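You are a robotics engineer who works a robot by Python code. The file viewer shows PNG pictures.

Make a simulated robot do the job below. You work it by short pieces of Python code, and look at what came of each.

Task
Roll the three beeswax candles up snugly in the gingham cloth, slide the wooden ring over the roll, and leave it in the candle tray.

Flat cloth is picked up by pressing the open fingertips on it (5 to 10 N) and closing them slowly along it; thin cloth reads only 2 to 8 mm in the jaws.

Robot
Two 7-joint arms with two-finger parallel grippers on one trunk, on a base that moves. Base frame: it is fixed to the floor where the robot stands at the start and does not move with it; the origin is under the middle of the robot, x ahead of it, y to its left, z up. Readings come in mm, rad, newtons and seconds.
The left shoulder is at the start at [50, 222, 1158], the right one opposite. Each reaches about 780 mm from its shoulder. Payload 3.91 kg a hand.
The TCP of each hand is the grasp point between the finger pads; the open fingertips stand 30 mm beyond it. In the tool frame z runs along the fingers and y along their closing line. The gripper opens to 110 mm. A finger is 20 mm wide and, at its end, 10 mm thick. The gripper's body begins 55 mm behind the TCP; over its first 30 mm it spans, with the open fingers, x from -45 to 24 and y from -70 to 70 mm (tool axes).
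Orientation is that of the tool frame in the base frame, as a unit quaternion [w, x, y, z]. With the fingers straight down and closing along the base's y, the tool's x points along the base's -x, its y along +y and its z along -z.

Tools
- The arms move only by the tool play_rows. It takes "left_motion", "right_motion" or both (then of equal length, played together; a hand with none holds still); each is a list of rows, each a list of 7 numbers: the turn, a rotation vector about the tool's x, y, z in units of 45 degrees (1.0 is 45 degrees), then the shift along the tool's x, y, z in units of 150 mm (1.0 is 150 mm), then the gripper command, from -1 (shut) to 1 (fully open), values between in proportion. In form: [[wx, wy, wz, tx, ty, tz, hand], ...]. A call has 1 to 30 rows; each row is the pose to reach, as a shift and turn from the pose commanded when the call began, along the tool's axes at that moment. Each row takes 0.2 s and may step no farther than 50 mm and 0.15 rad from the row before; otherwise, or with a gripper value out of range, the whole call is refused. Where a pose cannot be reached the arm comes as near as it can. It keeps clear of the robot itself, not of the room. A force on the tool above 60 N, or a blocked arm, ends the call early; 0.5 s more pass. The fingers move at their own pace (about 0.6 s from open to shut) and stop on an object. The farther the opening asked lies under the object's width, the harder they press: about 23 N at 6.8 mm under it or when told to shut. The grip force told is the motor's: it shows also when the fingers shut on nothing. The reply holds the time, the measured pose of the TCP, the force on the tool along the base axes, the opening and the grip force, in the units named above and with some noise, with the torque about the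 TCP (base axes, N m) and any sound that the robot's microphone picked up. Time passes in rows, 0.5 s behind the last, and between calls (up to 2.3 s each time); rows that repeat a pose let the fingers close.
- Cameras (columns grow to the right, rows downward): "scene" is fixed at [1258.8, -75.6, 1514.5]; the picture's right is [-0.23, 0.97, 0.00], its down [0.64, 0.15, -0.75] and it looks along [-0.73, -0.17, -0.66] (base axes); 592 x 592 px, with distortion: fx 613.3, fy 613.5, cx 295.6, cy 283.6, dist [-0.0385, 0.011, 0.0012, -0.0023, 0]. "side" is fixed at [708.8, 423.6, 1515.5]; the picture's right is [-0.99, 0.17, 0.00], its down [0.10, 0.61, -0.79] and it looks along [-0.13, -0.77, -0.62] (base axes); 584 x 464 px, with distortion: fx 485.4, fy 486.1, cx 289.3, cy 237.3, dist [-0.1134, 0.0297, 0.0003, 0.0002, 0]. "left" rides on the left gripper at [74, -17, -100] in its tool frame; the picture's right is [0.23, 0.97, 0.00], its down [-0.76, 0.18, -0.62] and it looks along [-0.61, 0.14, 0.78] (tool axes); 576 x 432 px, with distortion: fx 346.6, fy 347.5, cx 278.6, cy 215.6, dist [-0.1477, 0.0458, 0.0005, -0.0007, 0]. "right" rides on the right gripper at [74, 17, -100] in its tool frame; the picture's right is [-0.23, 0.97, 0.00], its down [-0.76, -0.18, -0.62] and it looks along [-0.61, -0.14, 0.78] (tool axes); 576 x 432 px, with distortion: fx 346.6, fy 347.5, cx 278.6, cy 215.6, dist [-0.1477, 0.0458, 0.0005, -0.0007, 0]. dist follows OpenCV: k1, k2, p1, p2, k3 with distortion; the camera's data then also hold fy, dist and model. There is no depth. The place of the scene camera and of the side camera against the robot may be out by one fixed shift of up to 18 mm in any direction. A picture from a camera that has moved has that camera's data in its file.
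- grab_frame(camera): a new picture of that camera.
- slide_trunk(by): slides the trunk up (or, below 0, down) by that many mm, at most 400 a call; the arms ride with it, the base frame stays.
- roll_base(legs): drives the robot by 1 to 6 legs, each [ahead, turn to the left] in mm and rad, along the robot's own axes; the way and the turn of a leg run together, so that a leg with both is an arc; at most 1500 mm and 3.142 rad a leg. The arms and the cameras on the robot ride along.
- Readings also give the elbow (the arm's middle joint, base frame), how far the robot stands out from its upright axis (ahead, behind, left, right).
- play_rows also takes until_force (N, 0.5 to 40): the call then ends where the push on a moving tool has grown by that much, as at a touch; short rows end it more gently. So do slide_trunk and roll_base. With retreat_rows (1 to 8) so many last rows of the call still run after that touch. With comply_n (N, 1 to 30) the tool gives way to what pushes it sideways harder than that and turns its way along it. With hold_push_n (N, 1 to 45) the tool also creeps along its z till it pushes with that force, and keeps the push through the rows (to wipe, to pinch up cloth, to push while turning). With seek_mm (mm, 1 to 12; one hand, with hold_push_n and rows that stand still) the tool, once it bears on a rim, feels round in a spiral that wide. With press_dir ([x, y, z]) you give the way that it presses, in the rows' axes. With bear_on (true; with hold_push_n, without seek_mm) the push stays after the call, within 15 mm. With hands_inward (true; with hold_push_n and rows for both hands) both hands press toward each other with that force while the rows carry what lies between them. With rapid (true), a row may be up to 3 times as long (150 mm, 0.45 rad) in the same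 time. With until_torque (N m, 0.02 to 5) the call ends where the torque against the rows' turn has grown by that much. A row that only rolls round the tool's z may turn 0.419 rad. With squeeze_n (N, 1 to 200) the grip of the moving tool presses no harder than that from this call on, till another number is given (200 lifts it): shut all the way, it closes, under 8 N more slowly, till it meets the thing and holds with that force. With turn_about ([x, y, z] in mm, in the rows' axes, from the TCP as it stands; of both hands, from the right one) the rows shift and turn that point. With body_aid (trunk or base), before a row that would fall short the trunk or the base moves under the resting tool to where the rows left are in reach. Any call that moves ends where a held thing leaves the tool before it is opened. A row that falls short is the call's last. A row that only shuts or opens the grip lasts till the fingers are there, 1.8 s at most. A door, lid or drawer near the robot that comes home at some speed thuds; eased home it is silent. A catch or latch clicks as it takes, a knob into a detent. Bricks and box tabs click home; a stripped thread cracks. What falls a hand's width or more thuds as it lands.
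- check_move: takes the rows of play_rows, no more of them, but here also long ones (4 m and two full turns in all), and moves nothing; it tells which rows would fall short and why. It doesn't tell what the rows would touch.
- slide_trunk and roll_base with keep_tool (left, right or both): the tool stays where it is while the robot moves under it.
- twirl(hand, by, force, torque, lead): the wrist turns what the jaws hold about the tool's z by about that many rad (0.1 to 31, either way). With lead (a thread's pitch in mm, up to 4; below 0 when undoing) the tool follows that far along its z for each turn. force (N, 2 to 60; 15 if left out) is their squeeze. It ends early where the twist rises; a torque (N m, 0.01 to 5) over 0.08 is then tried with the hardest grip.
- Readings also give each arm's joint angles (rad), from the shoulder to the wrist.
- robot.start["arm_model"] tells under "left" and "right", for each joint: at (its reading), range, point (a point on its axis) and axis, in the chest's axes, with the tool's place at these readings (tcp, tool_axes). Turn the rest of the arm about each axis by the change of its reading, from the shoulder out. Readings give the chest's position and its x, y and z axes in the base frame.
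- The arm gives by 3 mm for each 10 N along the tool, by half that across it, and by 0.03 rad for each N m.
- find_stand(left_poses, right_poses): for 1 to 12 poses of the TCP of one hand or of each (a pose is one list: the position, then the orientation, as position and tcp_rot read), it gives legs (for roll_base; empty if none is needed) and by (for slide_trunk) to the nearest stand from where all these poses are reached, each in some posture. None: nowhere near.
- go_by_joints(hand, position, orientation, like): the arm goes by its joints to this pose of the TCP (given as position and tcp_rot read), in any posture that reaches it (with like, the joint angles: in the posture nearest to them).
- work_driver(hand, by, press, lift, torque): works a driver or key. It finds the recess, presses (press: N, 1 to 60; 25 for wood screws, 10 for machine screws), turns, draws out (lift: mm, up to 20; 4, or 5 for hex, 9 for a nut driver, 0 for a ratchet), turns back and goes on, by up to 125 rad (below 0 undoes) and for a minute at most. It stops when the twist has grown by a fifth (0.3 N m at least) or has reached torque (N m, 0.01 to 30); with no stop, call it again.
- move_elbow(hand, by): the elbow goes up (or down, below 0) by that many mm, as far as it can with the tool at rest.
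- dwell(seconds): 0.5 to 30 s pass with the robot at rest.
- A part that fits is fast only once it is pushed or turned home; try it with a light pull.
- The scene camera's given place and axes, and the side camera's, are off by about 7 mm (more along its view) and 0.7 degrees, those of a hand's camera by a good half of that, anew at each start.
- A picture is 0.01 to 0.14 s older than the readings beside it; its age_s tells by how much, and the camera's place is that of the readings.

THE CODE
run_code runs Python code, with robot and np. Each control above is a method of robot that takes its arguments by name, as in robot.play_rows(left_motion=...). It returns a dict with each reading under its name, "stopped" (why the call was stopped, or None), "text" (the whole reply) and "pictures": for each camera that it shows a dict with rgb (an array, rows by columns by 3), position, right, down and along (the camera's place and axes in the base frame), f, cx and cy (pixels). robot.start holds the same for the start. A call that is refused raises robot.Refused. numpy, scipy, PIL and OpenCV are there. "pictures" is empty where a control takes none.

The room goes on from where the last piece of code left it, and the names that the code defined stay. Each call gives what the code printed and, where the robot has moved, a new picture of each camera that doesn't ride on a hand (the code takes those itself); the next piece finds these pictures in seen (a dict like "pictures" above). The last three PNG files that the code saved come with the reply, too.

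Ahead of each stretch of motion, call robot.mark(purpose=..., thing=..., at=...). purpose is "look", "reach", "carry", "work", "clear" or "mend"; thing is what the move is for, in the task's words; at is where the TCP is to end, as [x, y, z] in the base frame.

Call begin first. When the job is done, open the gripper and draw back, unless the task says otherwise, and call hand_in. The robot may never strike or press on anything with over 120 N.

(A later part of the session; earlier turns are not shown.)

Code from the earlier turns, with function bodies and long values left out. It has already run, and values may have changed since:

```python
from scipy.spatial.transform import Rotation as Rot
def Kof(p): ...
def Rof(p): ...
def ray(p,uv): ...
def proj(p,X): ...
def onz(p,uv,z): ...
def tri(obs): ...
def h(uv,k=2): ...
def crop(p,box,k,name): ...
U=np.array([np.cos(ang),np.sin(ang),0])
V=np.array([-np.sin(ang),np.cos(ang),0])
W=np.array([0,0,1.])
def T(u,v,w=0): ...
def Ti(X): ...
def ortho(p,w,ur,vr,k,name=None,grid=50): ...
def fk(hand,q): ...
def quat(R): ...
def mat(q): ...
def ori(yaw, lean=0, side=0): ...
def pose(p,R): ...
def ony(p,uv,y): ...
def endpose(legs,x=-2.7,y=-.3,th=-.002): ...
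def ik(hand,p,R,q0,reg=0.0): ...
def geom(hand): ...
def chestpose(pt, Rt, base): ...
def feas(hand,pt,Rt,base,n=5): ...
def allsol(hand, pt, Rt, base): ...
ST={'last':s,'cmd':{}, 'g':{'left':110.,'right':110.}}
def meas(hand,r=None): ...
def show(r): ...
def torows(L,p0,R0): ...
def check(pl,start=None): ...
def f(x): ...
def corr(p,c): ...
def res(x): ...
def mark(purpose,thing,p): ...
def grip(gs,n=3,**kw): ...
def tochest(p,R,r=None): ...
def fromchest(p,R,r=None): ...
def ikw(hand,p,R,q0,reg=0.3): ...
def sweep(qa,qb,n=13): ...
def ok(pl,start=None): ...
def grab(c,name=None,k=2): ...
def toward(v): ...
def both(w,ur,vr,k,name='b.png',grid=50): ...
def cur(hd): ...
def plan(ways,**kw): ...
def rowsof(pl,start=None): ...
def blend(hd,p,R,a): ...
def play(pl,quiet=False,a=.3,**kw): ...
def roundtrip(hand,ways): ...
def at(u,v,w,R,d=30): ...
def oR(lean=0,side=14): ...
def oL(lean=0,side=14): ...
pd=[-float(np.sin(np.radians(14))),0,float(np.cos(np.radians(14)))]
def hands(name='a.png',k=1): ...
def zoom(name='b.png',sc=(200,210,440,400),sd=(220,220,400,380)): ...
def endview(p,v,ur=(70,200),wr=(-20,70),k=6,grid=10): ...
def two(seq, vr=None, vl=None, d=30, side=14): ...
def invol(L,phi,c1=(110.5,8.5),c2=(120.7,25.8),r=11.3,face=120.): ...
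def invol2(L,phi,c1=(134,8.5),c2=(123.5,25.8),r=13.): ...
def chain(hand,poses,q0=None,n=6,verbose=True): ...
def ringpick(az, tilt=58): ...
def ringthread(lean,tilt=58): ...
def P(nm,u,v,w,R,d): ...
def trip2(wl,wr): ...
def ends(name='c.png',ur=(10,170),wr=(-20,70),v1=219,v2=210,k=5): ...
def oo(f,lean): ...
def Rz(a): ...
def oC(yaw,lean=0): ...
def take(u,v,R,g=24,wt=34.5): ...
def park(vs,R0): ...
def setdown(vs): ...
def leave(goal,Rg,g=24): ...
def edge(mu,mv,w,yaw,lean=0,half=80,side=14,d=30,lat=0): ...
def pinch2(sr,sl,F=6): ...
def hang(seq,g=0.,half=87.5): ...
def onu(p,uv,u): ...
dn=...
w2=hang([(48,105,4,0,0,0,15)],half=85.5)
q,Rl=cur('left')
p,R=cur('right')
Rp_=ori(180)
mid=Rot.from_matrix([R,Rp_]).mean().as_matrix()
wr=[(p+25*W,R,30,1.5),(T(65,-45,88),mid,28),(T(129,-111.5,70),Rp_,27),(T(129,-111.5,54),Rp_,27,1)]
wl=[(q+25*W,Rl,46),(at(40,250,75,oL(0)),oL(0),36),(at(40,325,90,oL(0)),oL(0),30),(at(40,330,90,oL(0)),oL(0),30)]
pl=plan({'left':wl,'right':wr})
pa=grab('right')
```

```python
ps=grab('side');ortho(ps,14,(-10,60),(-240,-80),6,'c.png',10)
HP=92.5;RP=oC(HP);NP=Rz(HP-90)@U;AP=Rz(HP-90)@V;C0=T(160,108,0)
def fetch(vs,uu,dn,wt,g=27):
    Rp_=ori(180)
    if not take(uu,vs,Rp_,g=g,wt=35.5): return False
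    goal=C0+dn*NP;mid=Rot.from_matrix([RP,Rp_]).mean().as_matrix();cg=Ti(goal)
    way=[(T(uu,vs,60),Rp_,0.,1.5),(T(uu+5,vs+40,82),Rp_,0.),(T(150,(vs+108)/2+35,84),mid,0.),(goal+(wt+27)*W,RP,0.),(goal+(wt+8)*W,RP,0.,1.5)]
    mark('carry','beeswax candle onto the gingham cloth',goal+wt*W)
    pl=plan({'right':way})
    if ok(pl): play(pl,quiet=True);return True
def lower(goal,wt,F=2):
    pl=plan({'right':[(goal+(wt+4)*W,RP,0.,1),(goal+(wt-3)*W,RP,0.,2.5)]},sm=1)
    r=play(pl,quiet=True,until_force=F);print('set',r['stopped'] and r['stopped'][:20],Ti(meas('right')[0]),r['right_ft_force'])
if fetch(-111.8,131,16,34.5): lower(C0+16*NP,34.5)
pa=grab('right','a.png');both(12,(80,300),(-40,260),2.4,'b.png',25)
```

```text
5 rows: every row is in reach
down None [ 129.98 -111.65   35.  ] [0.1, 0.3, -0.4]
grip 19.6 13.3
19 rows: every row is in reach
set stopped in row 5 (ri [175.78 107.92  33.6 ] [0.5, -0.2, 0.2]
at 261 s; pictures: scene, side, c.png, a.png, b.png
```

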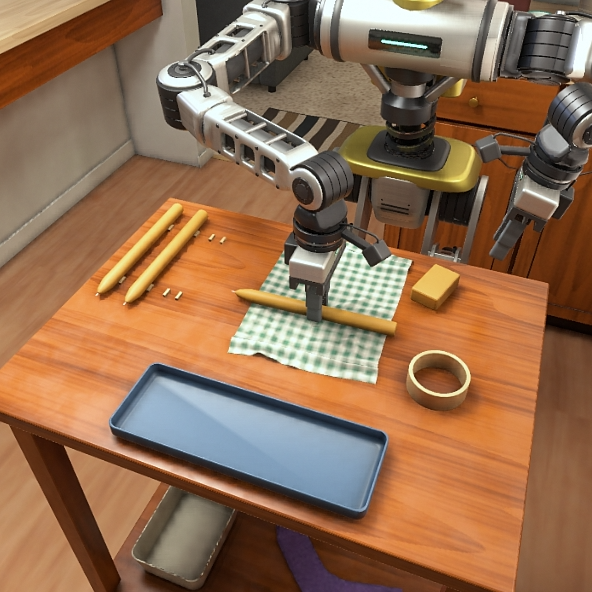

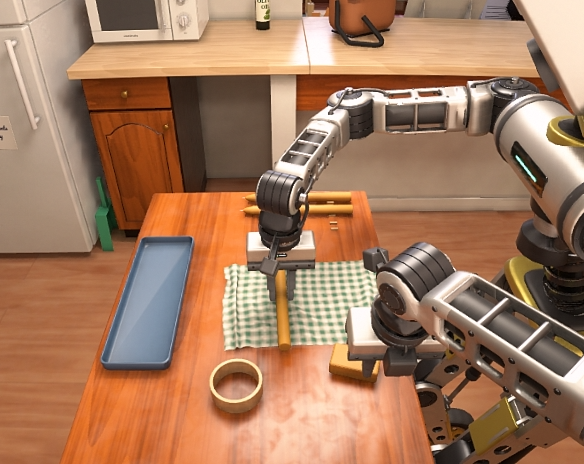

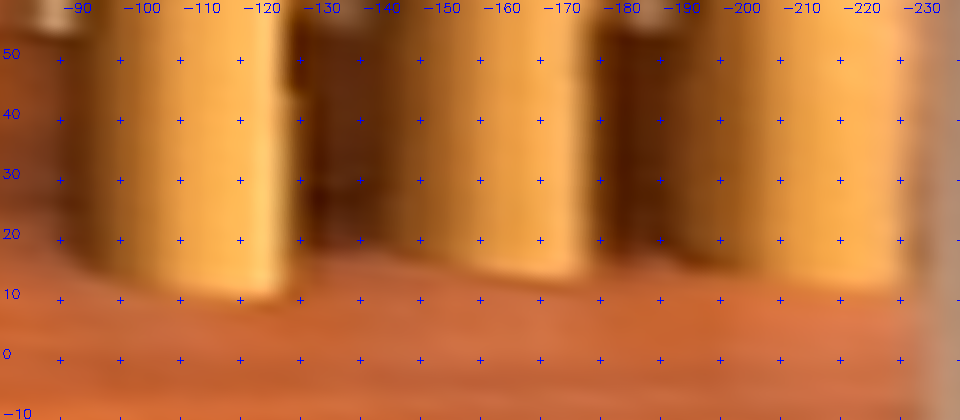

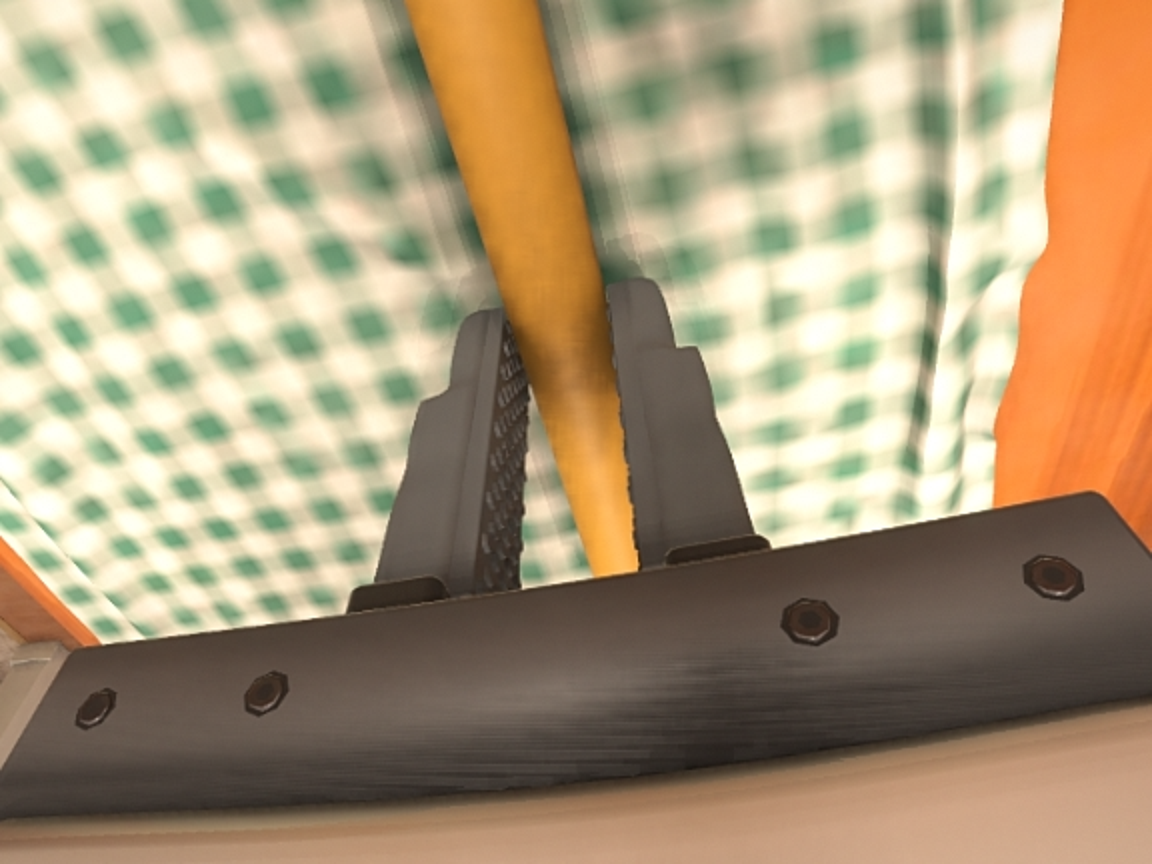

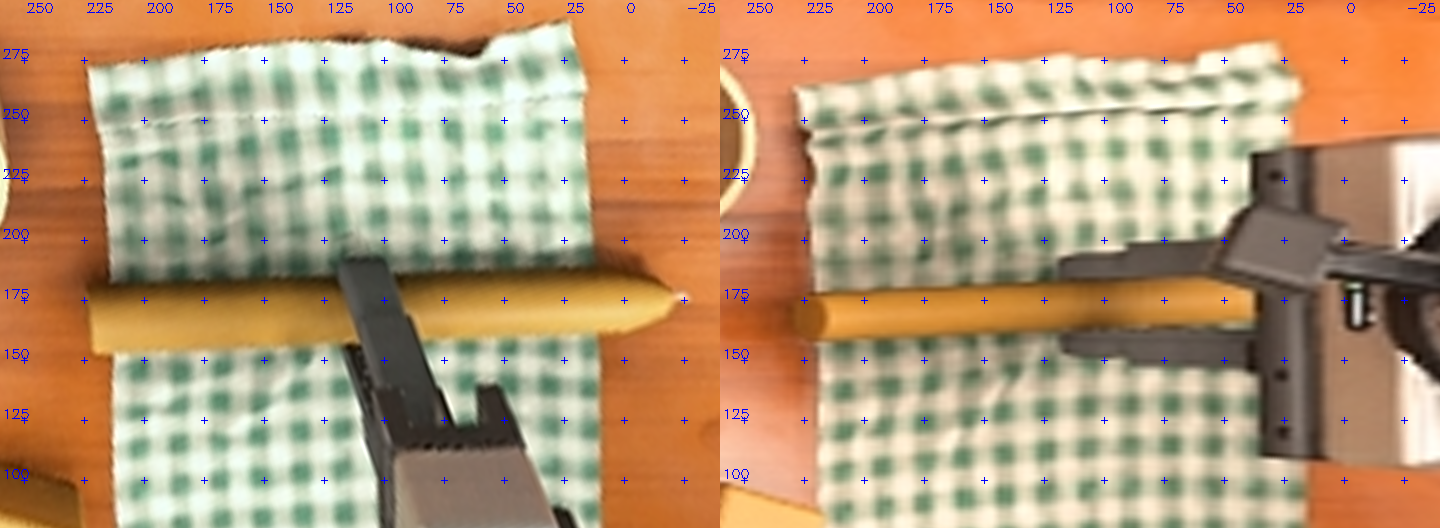

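```python
def goslot(vs,uu,up=62,g0=24):
    p,R=cur('right');c=Ti(p);Rp_=ori(180);mid=Rot.from_matrix([R,Rp_]).mean().as_matrix()
    way=[(p,R,g0,2.5),(T(c[0],c[1],up),R,g0,2),(T((c[0]+uu)/2,(c[1]+vs)/2,up+14),mid,27),(T(uu,vs+8,68),Rp_,27),(T(uu,vs,54),Rp_,27,1)]
    mark('reach','next beeswax candle',T(uu,vs,35.5))
    pl=plan({'right':way})
    if ok(pl): play(pl,quiet=True);return True
if goslot(-161.5,132.5):
    both(12,(80,300),(-40,260),2.4,'b.png',25)
    pa=grab('right');ortho(pa,9,(20,170),(-230,-100),4,'c.png',25);show(ST['last'])
```

```text
21 rows: every row is in reach
t 265.7 stopped: None
left uvw [ 41.29 337.77 117.1 ] tip [ 41.13 330.37  88.03] z [-0.01 -0.25 -0.97] x [-0.   -0.97  0.25] F [ 0.29 -0.56  0.4 ] Tq [-0.01  0.01  0.03] w 29.9 gf 0.0 q [2.082, 1.197, -2.044, 2.211, -1.271, 1.271, -0.639]
right uvw [ 134.33 -162.69   55.2 ] tip [ 134.28 -162.81   25.2 ] z [-0. -0. -1.] x [-1.   -0.01  0.  ] F [0.62 0.6  0.5 ] Tq [-0.01  0.02 -0.02] w 27.2 gf 0.0 q [1.459, 1.03, -1.522, 1.817, -1.639, 1.543, -2.36]
{"right joints allow a turn about the tool's z of": [5.236, -0.524], 'chest position': [149.8, -111.6, 1157.9], 'stops so far': '2, the hardest at 77 N', 'taken': ''}
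at 266 s; pictures: scene, side, b.png, c.png
```

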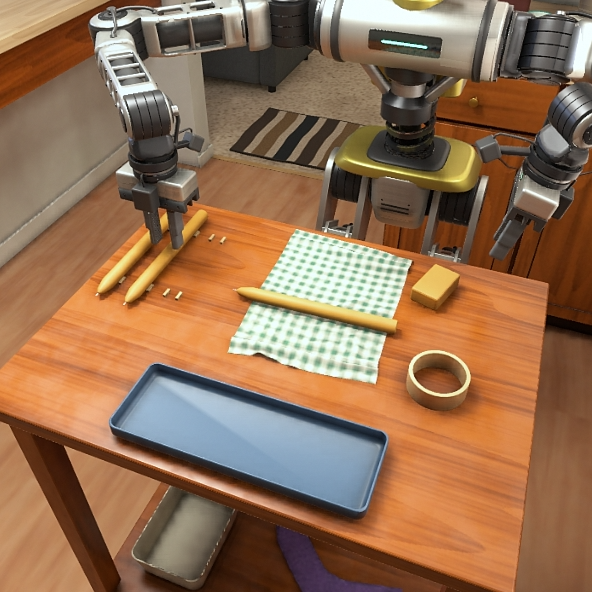

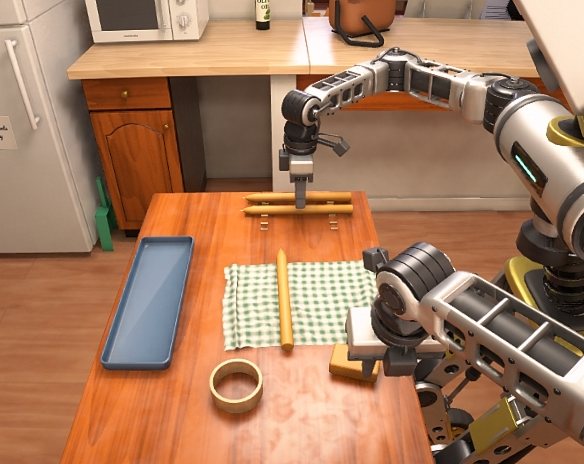

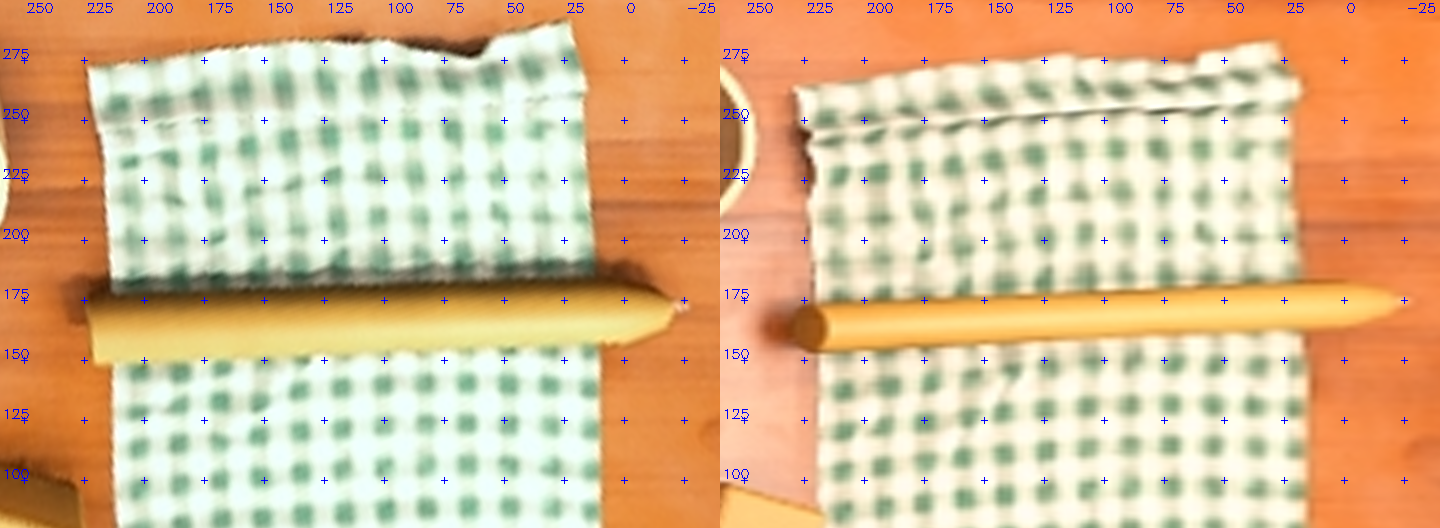

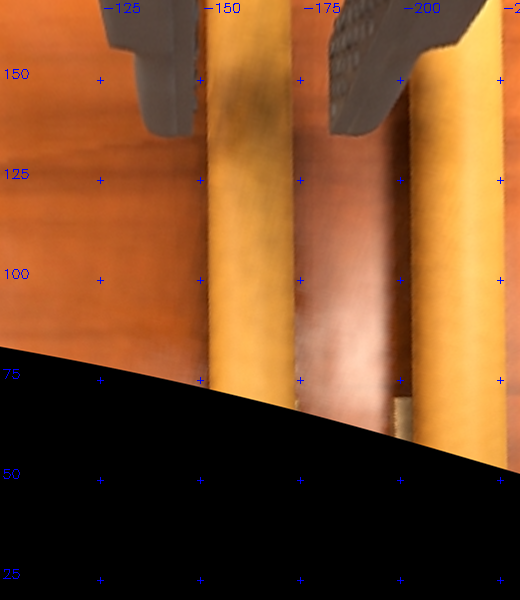

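```python
if fetch(-162.2,132,-21,34.5): lower(C0-21*NP,34.5)
pa=grab('right','a.png');ortho(pa,8.5,(100,210),(60,190),5,'c.png',10);both(12,(80,300),(-40,260),2.4,'b.png',25)
```

```text
5 rows: every row is in reach
down None [ 133.09 -163.18   36.9 ] [0.2, 0.0, -0.1]
grip 19.7 13.7
19 rows: every row is in reach
set stopped in row 5 (ri [138.05 107.15  36.9 ] [0.4, -0.6, 0.1]
at 274 s; pictures: scene, side, a.png, c.png, b.png
```

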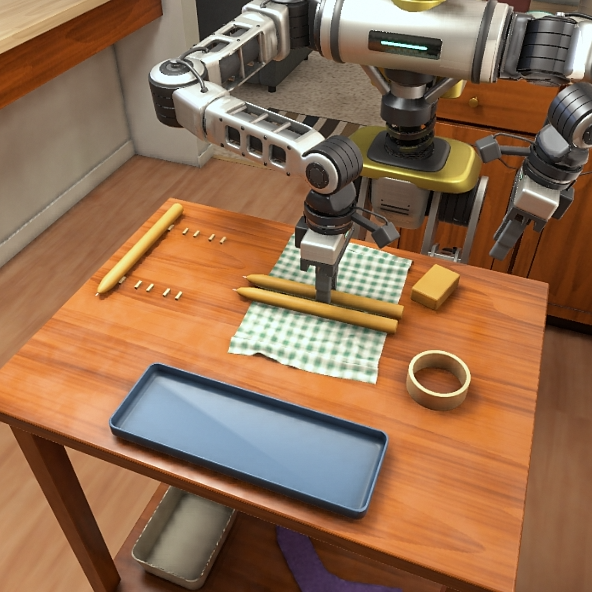

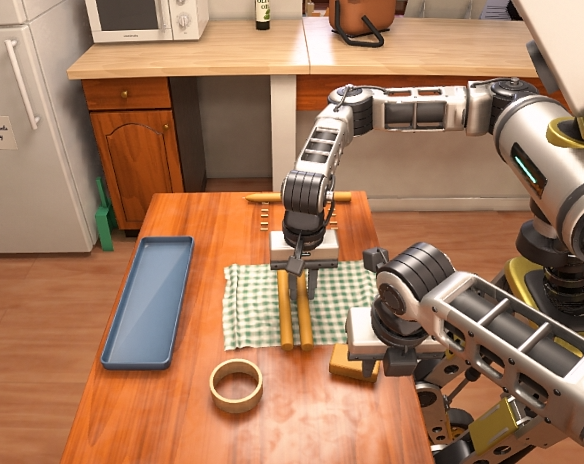

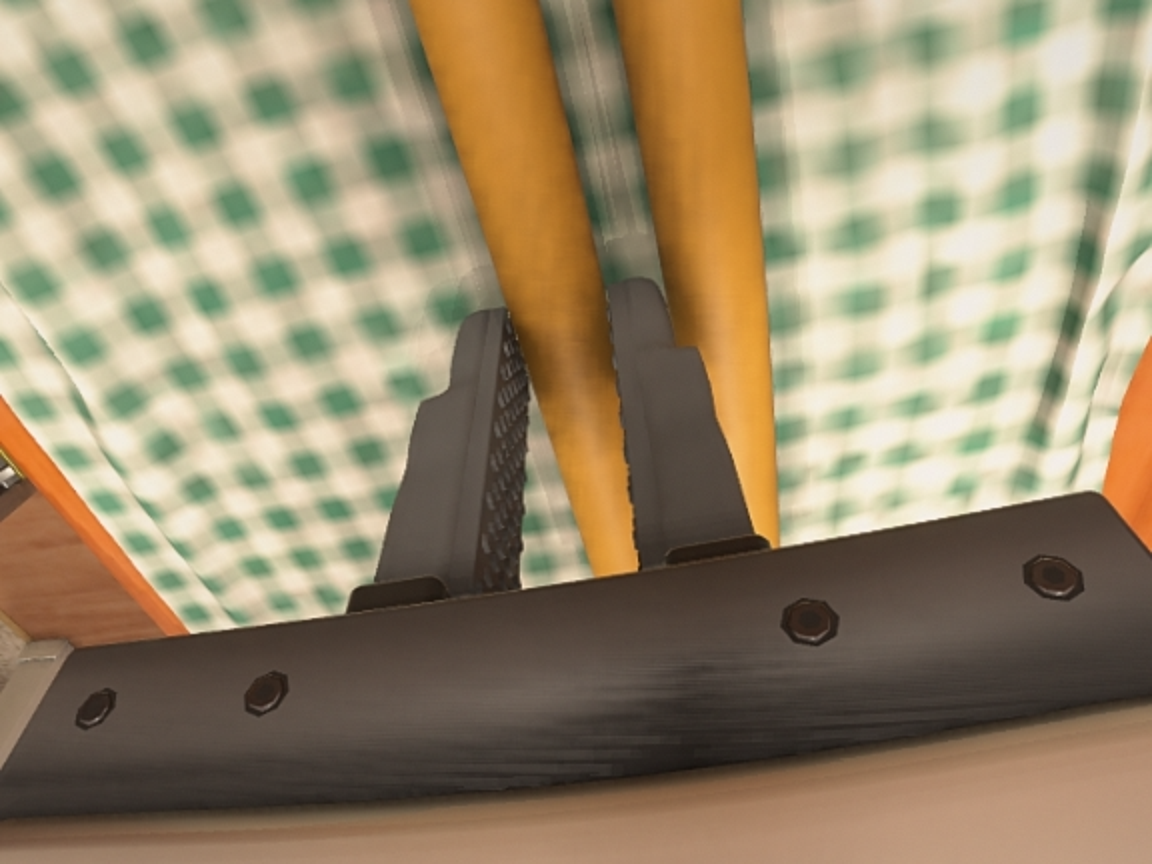

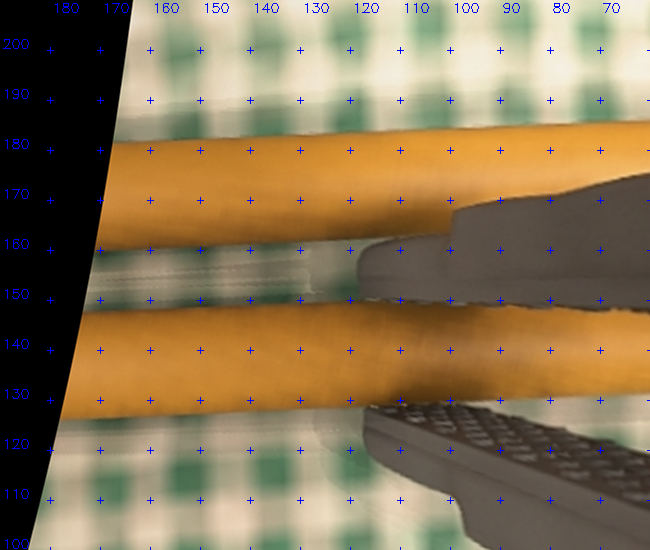

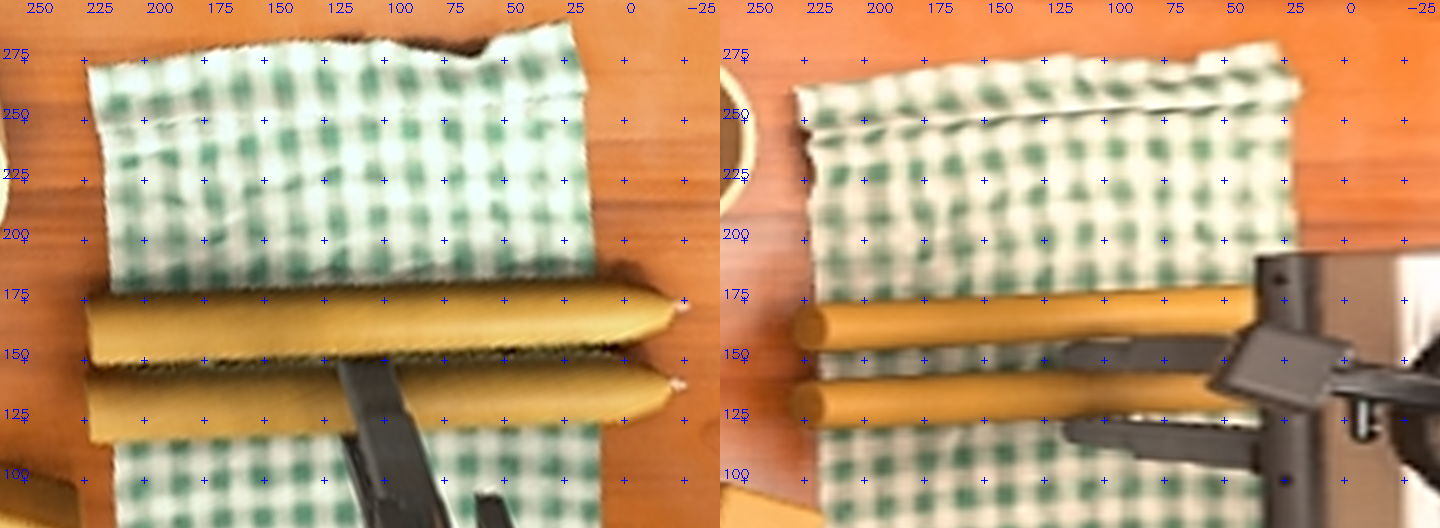

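```python
p,R=cur('right');c=Ti(p)
mark('work','beeswax candles, push two together',C0+2.5*NP+37.5*W)
pl=plan({'right':[(p,R,24,2.5),(T(c[0],c[1],54),RP,24,2),(C0-4*NP+56*W,RP,64,2.5),(C0-4*NP+52*W,RP,64,1)]})
if ok(pl): play(pl,quiet=True)
pa=grab('right','a.png');ortho(pa,8.5,(100,210),(60,190),5,'c.png',10);show(ST['last'])
```

```text
10 rows: every row is in reach
t 276.4 stopped: None
left uvw [ 41.2  337.66 117.1 ] tip [ 41.05 330.25  88.03] z [-0.01 -0.25 -0.97] x [-0.   -0.97  0.25] F [-0.81 -0.02  0.3 ] Tq [0.   0.   0.01] w 29.9 gf 0.1 q [2.086, 1.197, -2.04, 2.211, -1.265, 1.276, -0.639]
right uvw [155.69 108.25  52.5 ] tip [155.48 108.28  22.5 ] z [-0.01  0.   -1.  ] x [-0.04  1.    0.  ] F [0.22 0.54 0.2 ] Tq [ 0.01 -0.01  0.02] w 64.1 gf 0.0 q [1.484, 0.234, -1.552, 1.461, -1.649, 1.562, -0.387]
{"right joints allow a turn about the tool's z of": [3.316, -2.618], 'chest position': [149.7, -111.9, 1155.6], 'stops so far': '2, the hardest at 77 N', 'taken': ''}
at 276 s; pictures: scene, side, a.png, c.png
```

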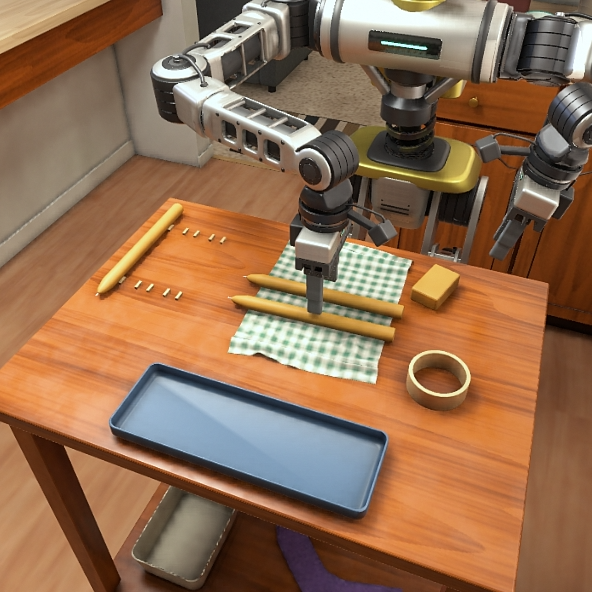

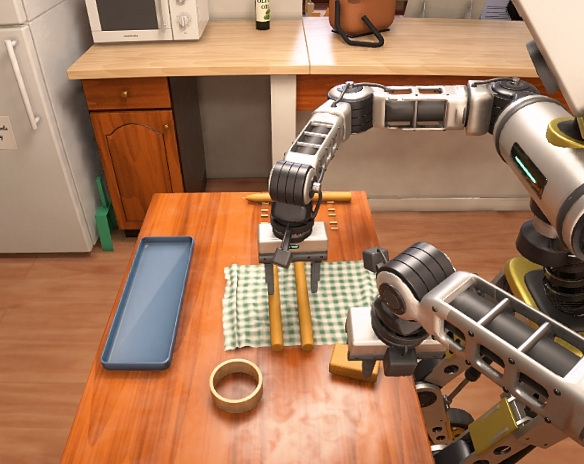

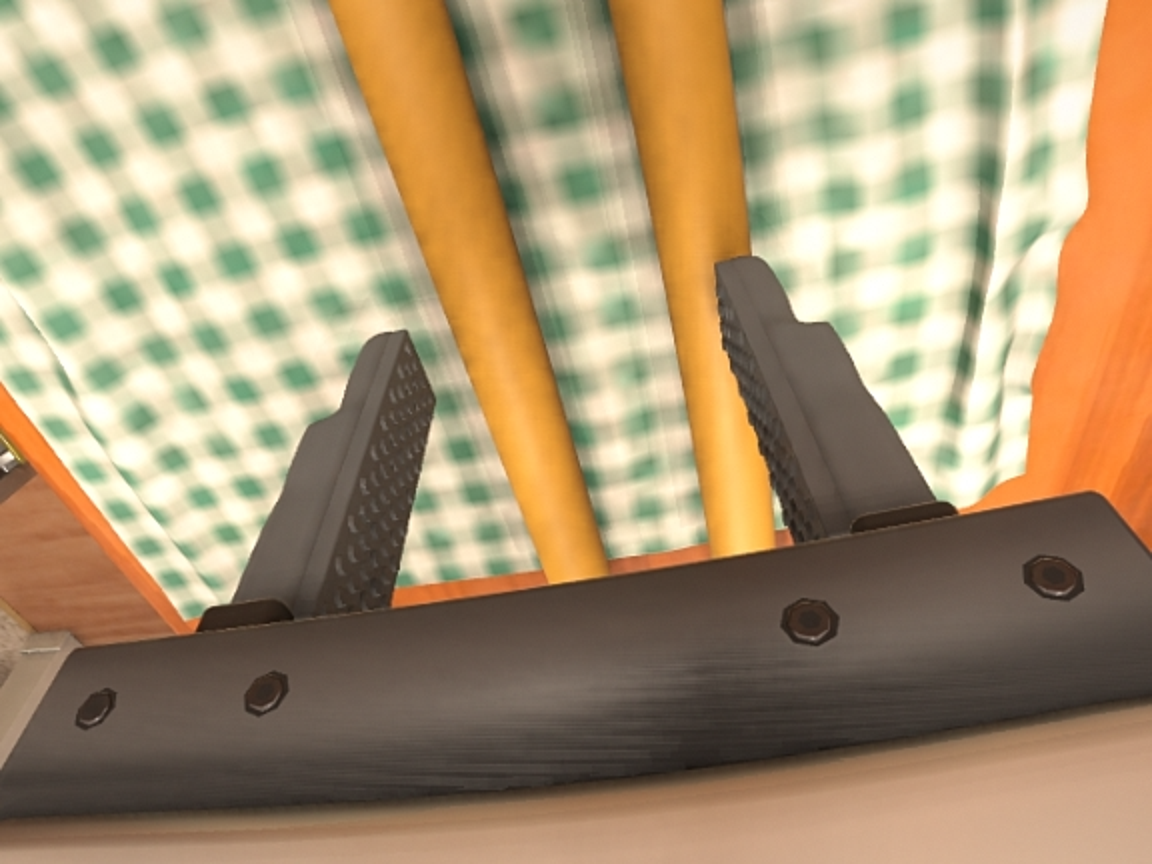

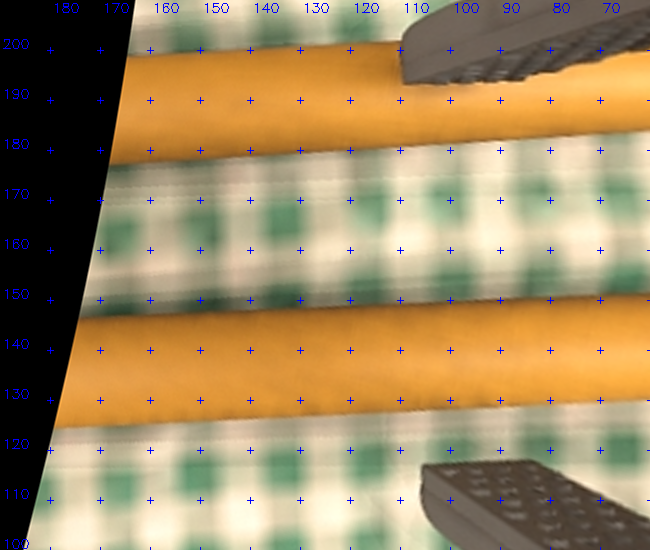

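```python
pl=plan({'right':[(C0+5*NP+52*W,RP,86,2.5),(C0+5*NP+37.5*W,RP,86,2.5)]},sm=1)
r=play(pl,quiet=True,until_force=5);print(r['stopped'],Ti(meas('right')[0]))
if not r['stopped']:
    p,R=cur('right');d=R.T@(-2*NP)
    gs=[78,70,63,56,50,45,41,36,36]
    r=robot.play_rows(right_motion=[[0,0,0,*[float(a) for a in d*min(i/5,1)/150],g/55-1] for i,g in enumerate(gs)],squeeze_n=6)
    ST['last']={**ST['last'],**r};ST['g']['right']=36.;ST['C']['right']=(p-2*NP,R);show(r)
pa=grab('right','a.png');ortho(pa,8.5,(100,210),(60,190),5,'c.png',10);both(12,(80,300),(-40,260),2.4,'b.png',25)
```

```text
None [165.73 108.09  36.3 ]
t 286.8 stopped: None
left uvw [ 41.3  337.67 117.1 ] tip [ 41.15 330.27  88.03] z [-0.01 -0.25 -0.97] x [-0.   -0.97  0.25] F [-0.02  0.1  -0.3 ] Tq [-0.03 -0.01  0.01] w 29.9 gf 0.0 q [2.086, 1.197, -2.04, 2.211, -1.265, 1.276, -0.639]
right uvw [163.45 107.83  36.8 ] tip [163.35 107.91   6.8 ] z [-0.  0. -1.] x [-0.04  1.    0.  ] F [-0.9  -0.04 -1.  ] Tq [0.02 0.01 0.01] w 40.2 gf 6.6 q [1.459, 0.225, -1.567, 1.422, -1.672, 1.532, -0.415]
{"right joints allow a turn about the tool's z of": [3.491, -2.443], 'chest position': [149.8, -111.9, 1155.6], 'stops so far': '2, the hardest at 77 N'}
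at 287 s; pictures: scene, side, a.png, c.png, b.png
```

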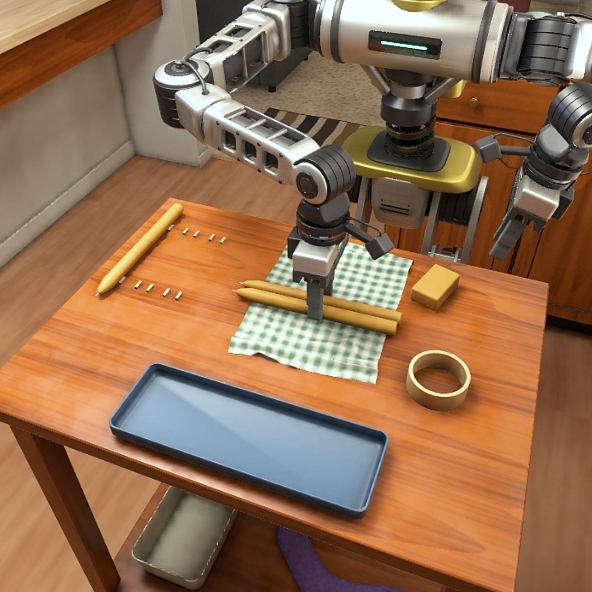

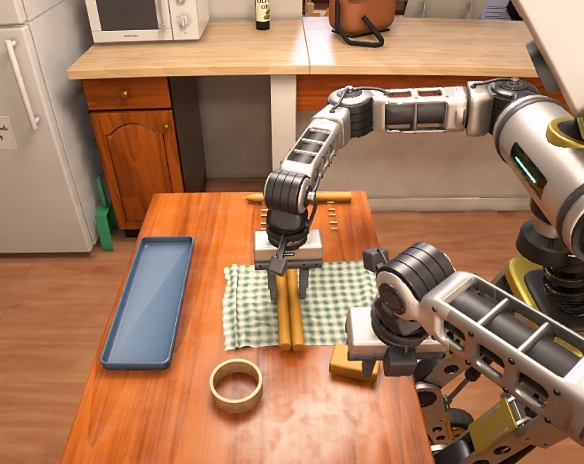

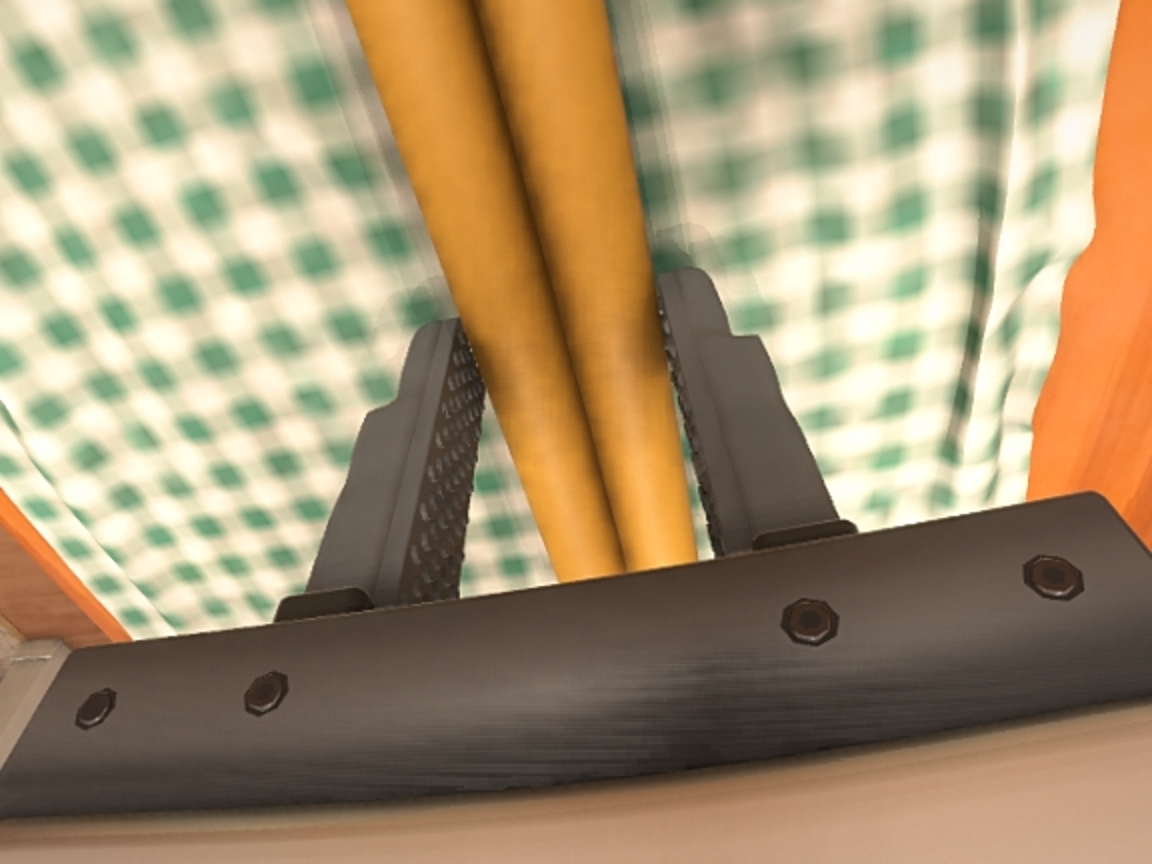

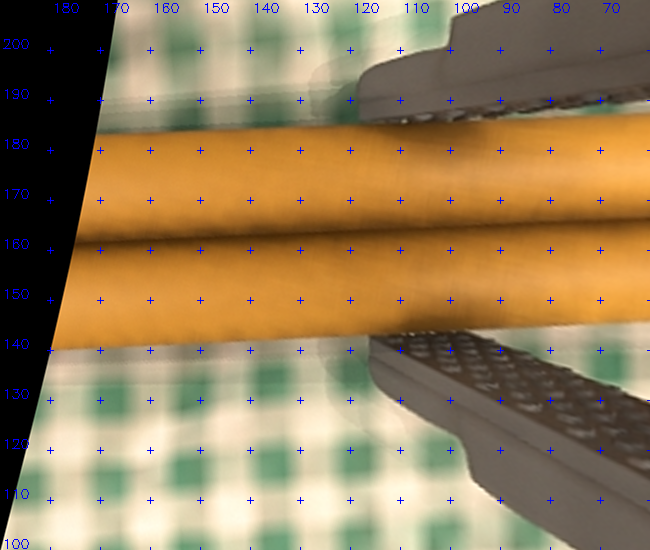

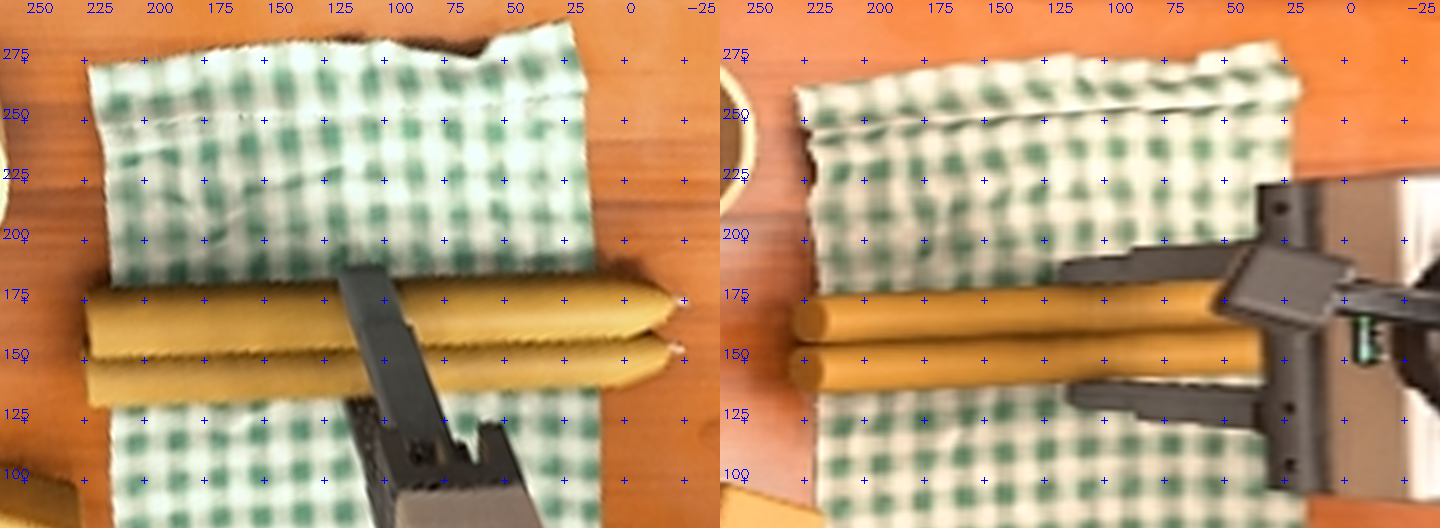

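```python
if goslot(-211.8,132,up=60,g0=45):
    both(12,(100,220),(-40,260),2.6,'b.png',25)
    pa=grab('right');ortho(pa,9,(20,170),(-270,-140),4,'c.png',25);show(ST['last'])
    ends('a.png',ur=(110,220),wr=(-15,55),v1=223,v2=213,k=6)
```

```text
21 rows: every row is in reach
t 291.3 stopped: None
left uvw [ 41.2  337.66 117.1 ] tip [ 41.05 330.25  88.03] z [-0.01 -0.25 -0.97] x [-0.   -0.97  0.25] F [-0.01 -0.61 -0.7 ] Tq [-0.05  0.03  0.01] w 29.9 gf 0.1 q [2.086, 1.197, -2.04, 2.211, -1.265, 1.276, -0.639]
right uvw [ 133.46 -211.39   55.1 ] tip [ 133.45 -211.33   25.1 ] z [-0.  0. -1.] x [-1. -0.  0.] F [-0.52  0.12  1.1 ] Tq [0.03 0.03 0.02] w 27.7 gf 0.2 q [1.456, 1.138, -1.515, 1.78, -1.627, 1.532, -2.501]
{"right joints allow a turn about the tool's z of": [5.411, -0.524], 'chest position': [149.8, -111.9, 1155.6], 'stops so far': '2, the hardest at 77 N', 'taken': ''}
at 291 s; pictures: scene, side, b.png, c.png, a.png
```

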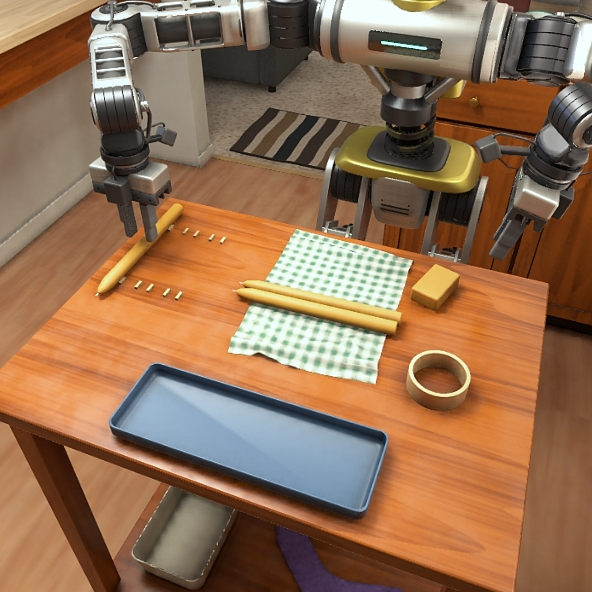

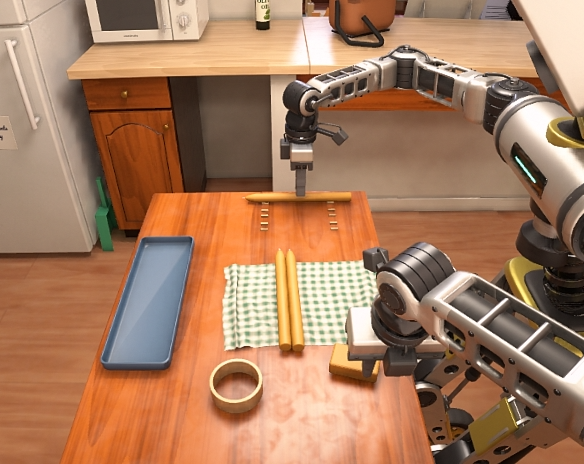

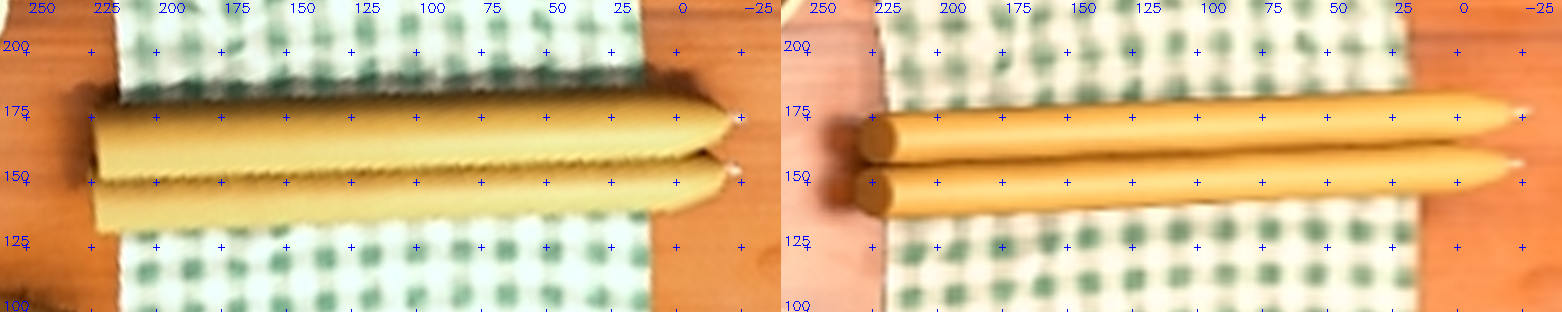

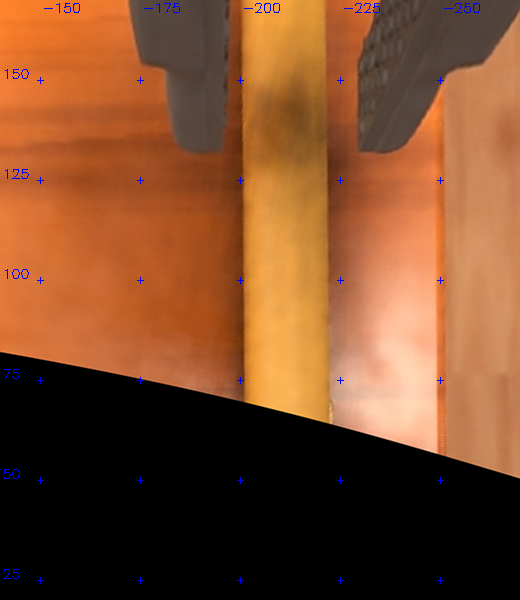

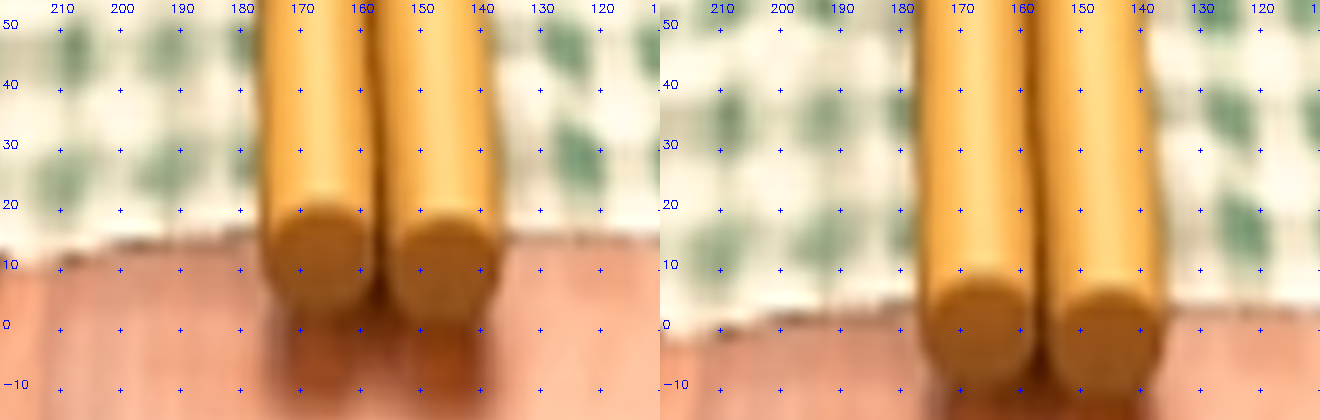

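```python
fetch(-211.6,132,3.6,52.5)
pa=grab('right','a.png');ortho(pa,8.5,(110,220),(60,190),5,'c.png',10);show(ST['last']);ends('b.png',ur=(110,220),wr=(-15,65),v1=223,v2=213,k=6)
```

```text
5 rows: every row is in reach
down None [ 133.57 -211.48   35.3 ] [-0.4, 0.4, 0.1]
grip 19.8 12.7
19 rows: every row is in reach
t 297.9 stopped: None
left uvw [ 41.29 337.77 117.1 ] tip [ 41.13 330.37  88.03] z [-0.01 -0.25 -0.97] x [-0.   -0.97  0.25] F [0.7  0.72 0.2 ] Tq [ 0.01 -0.02  0.03] w 29.9 gf 0.0 q [2.087, 1.197, -2.04, 2.211, -1.264, 1.278, -0.639]
right uvw [164.15 107.84  59.3 ] tip [164.11 107.88  29.3 ] z [-0.  0. -1.] x [-0.04  1.    0.  ] F [0.94 0.45 0.  ] Tq [ 0.   -0.01  0.  ] w 19.8 gf 13.2 q [1.504, 0.227, -1.552, 1.431, -1.635, 1.566, -0.41]
{"right joints allow a turn about the tool's z of": [3.316, -2.443], 'chest position': [149.7, -112.3, 1154.7], 'stops so far': '2, the hardest at 77 N', 'taken': ''}
at 298 s; pictures: scene, side, a.png, c.png, b.png
```

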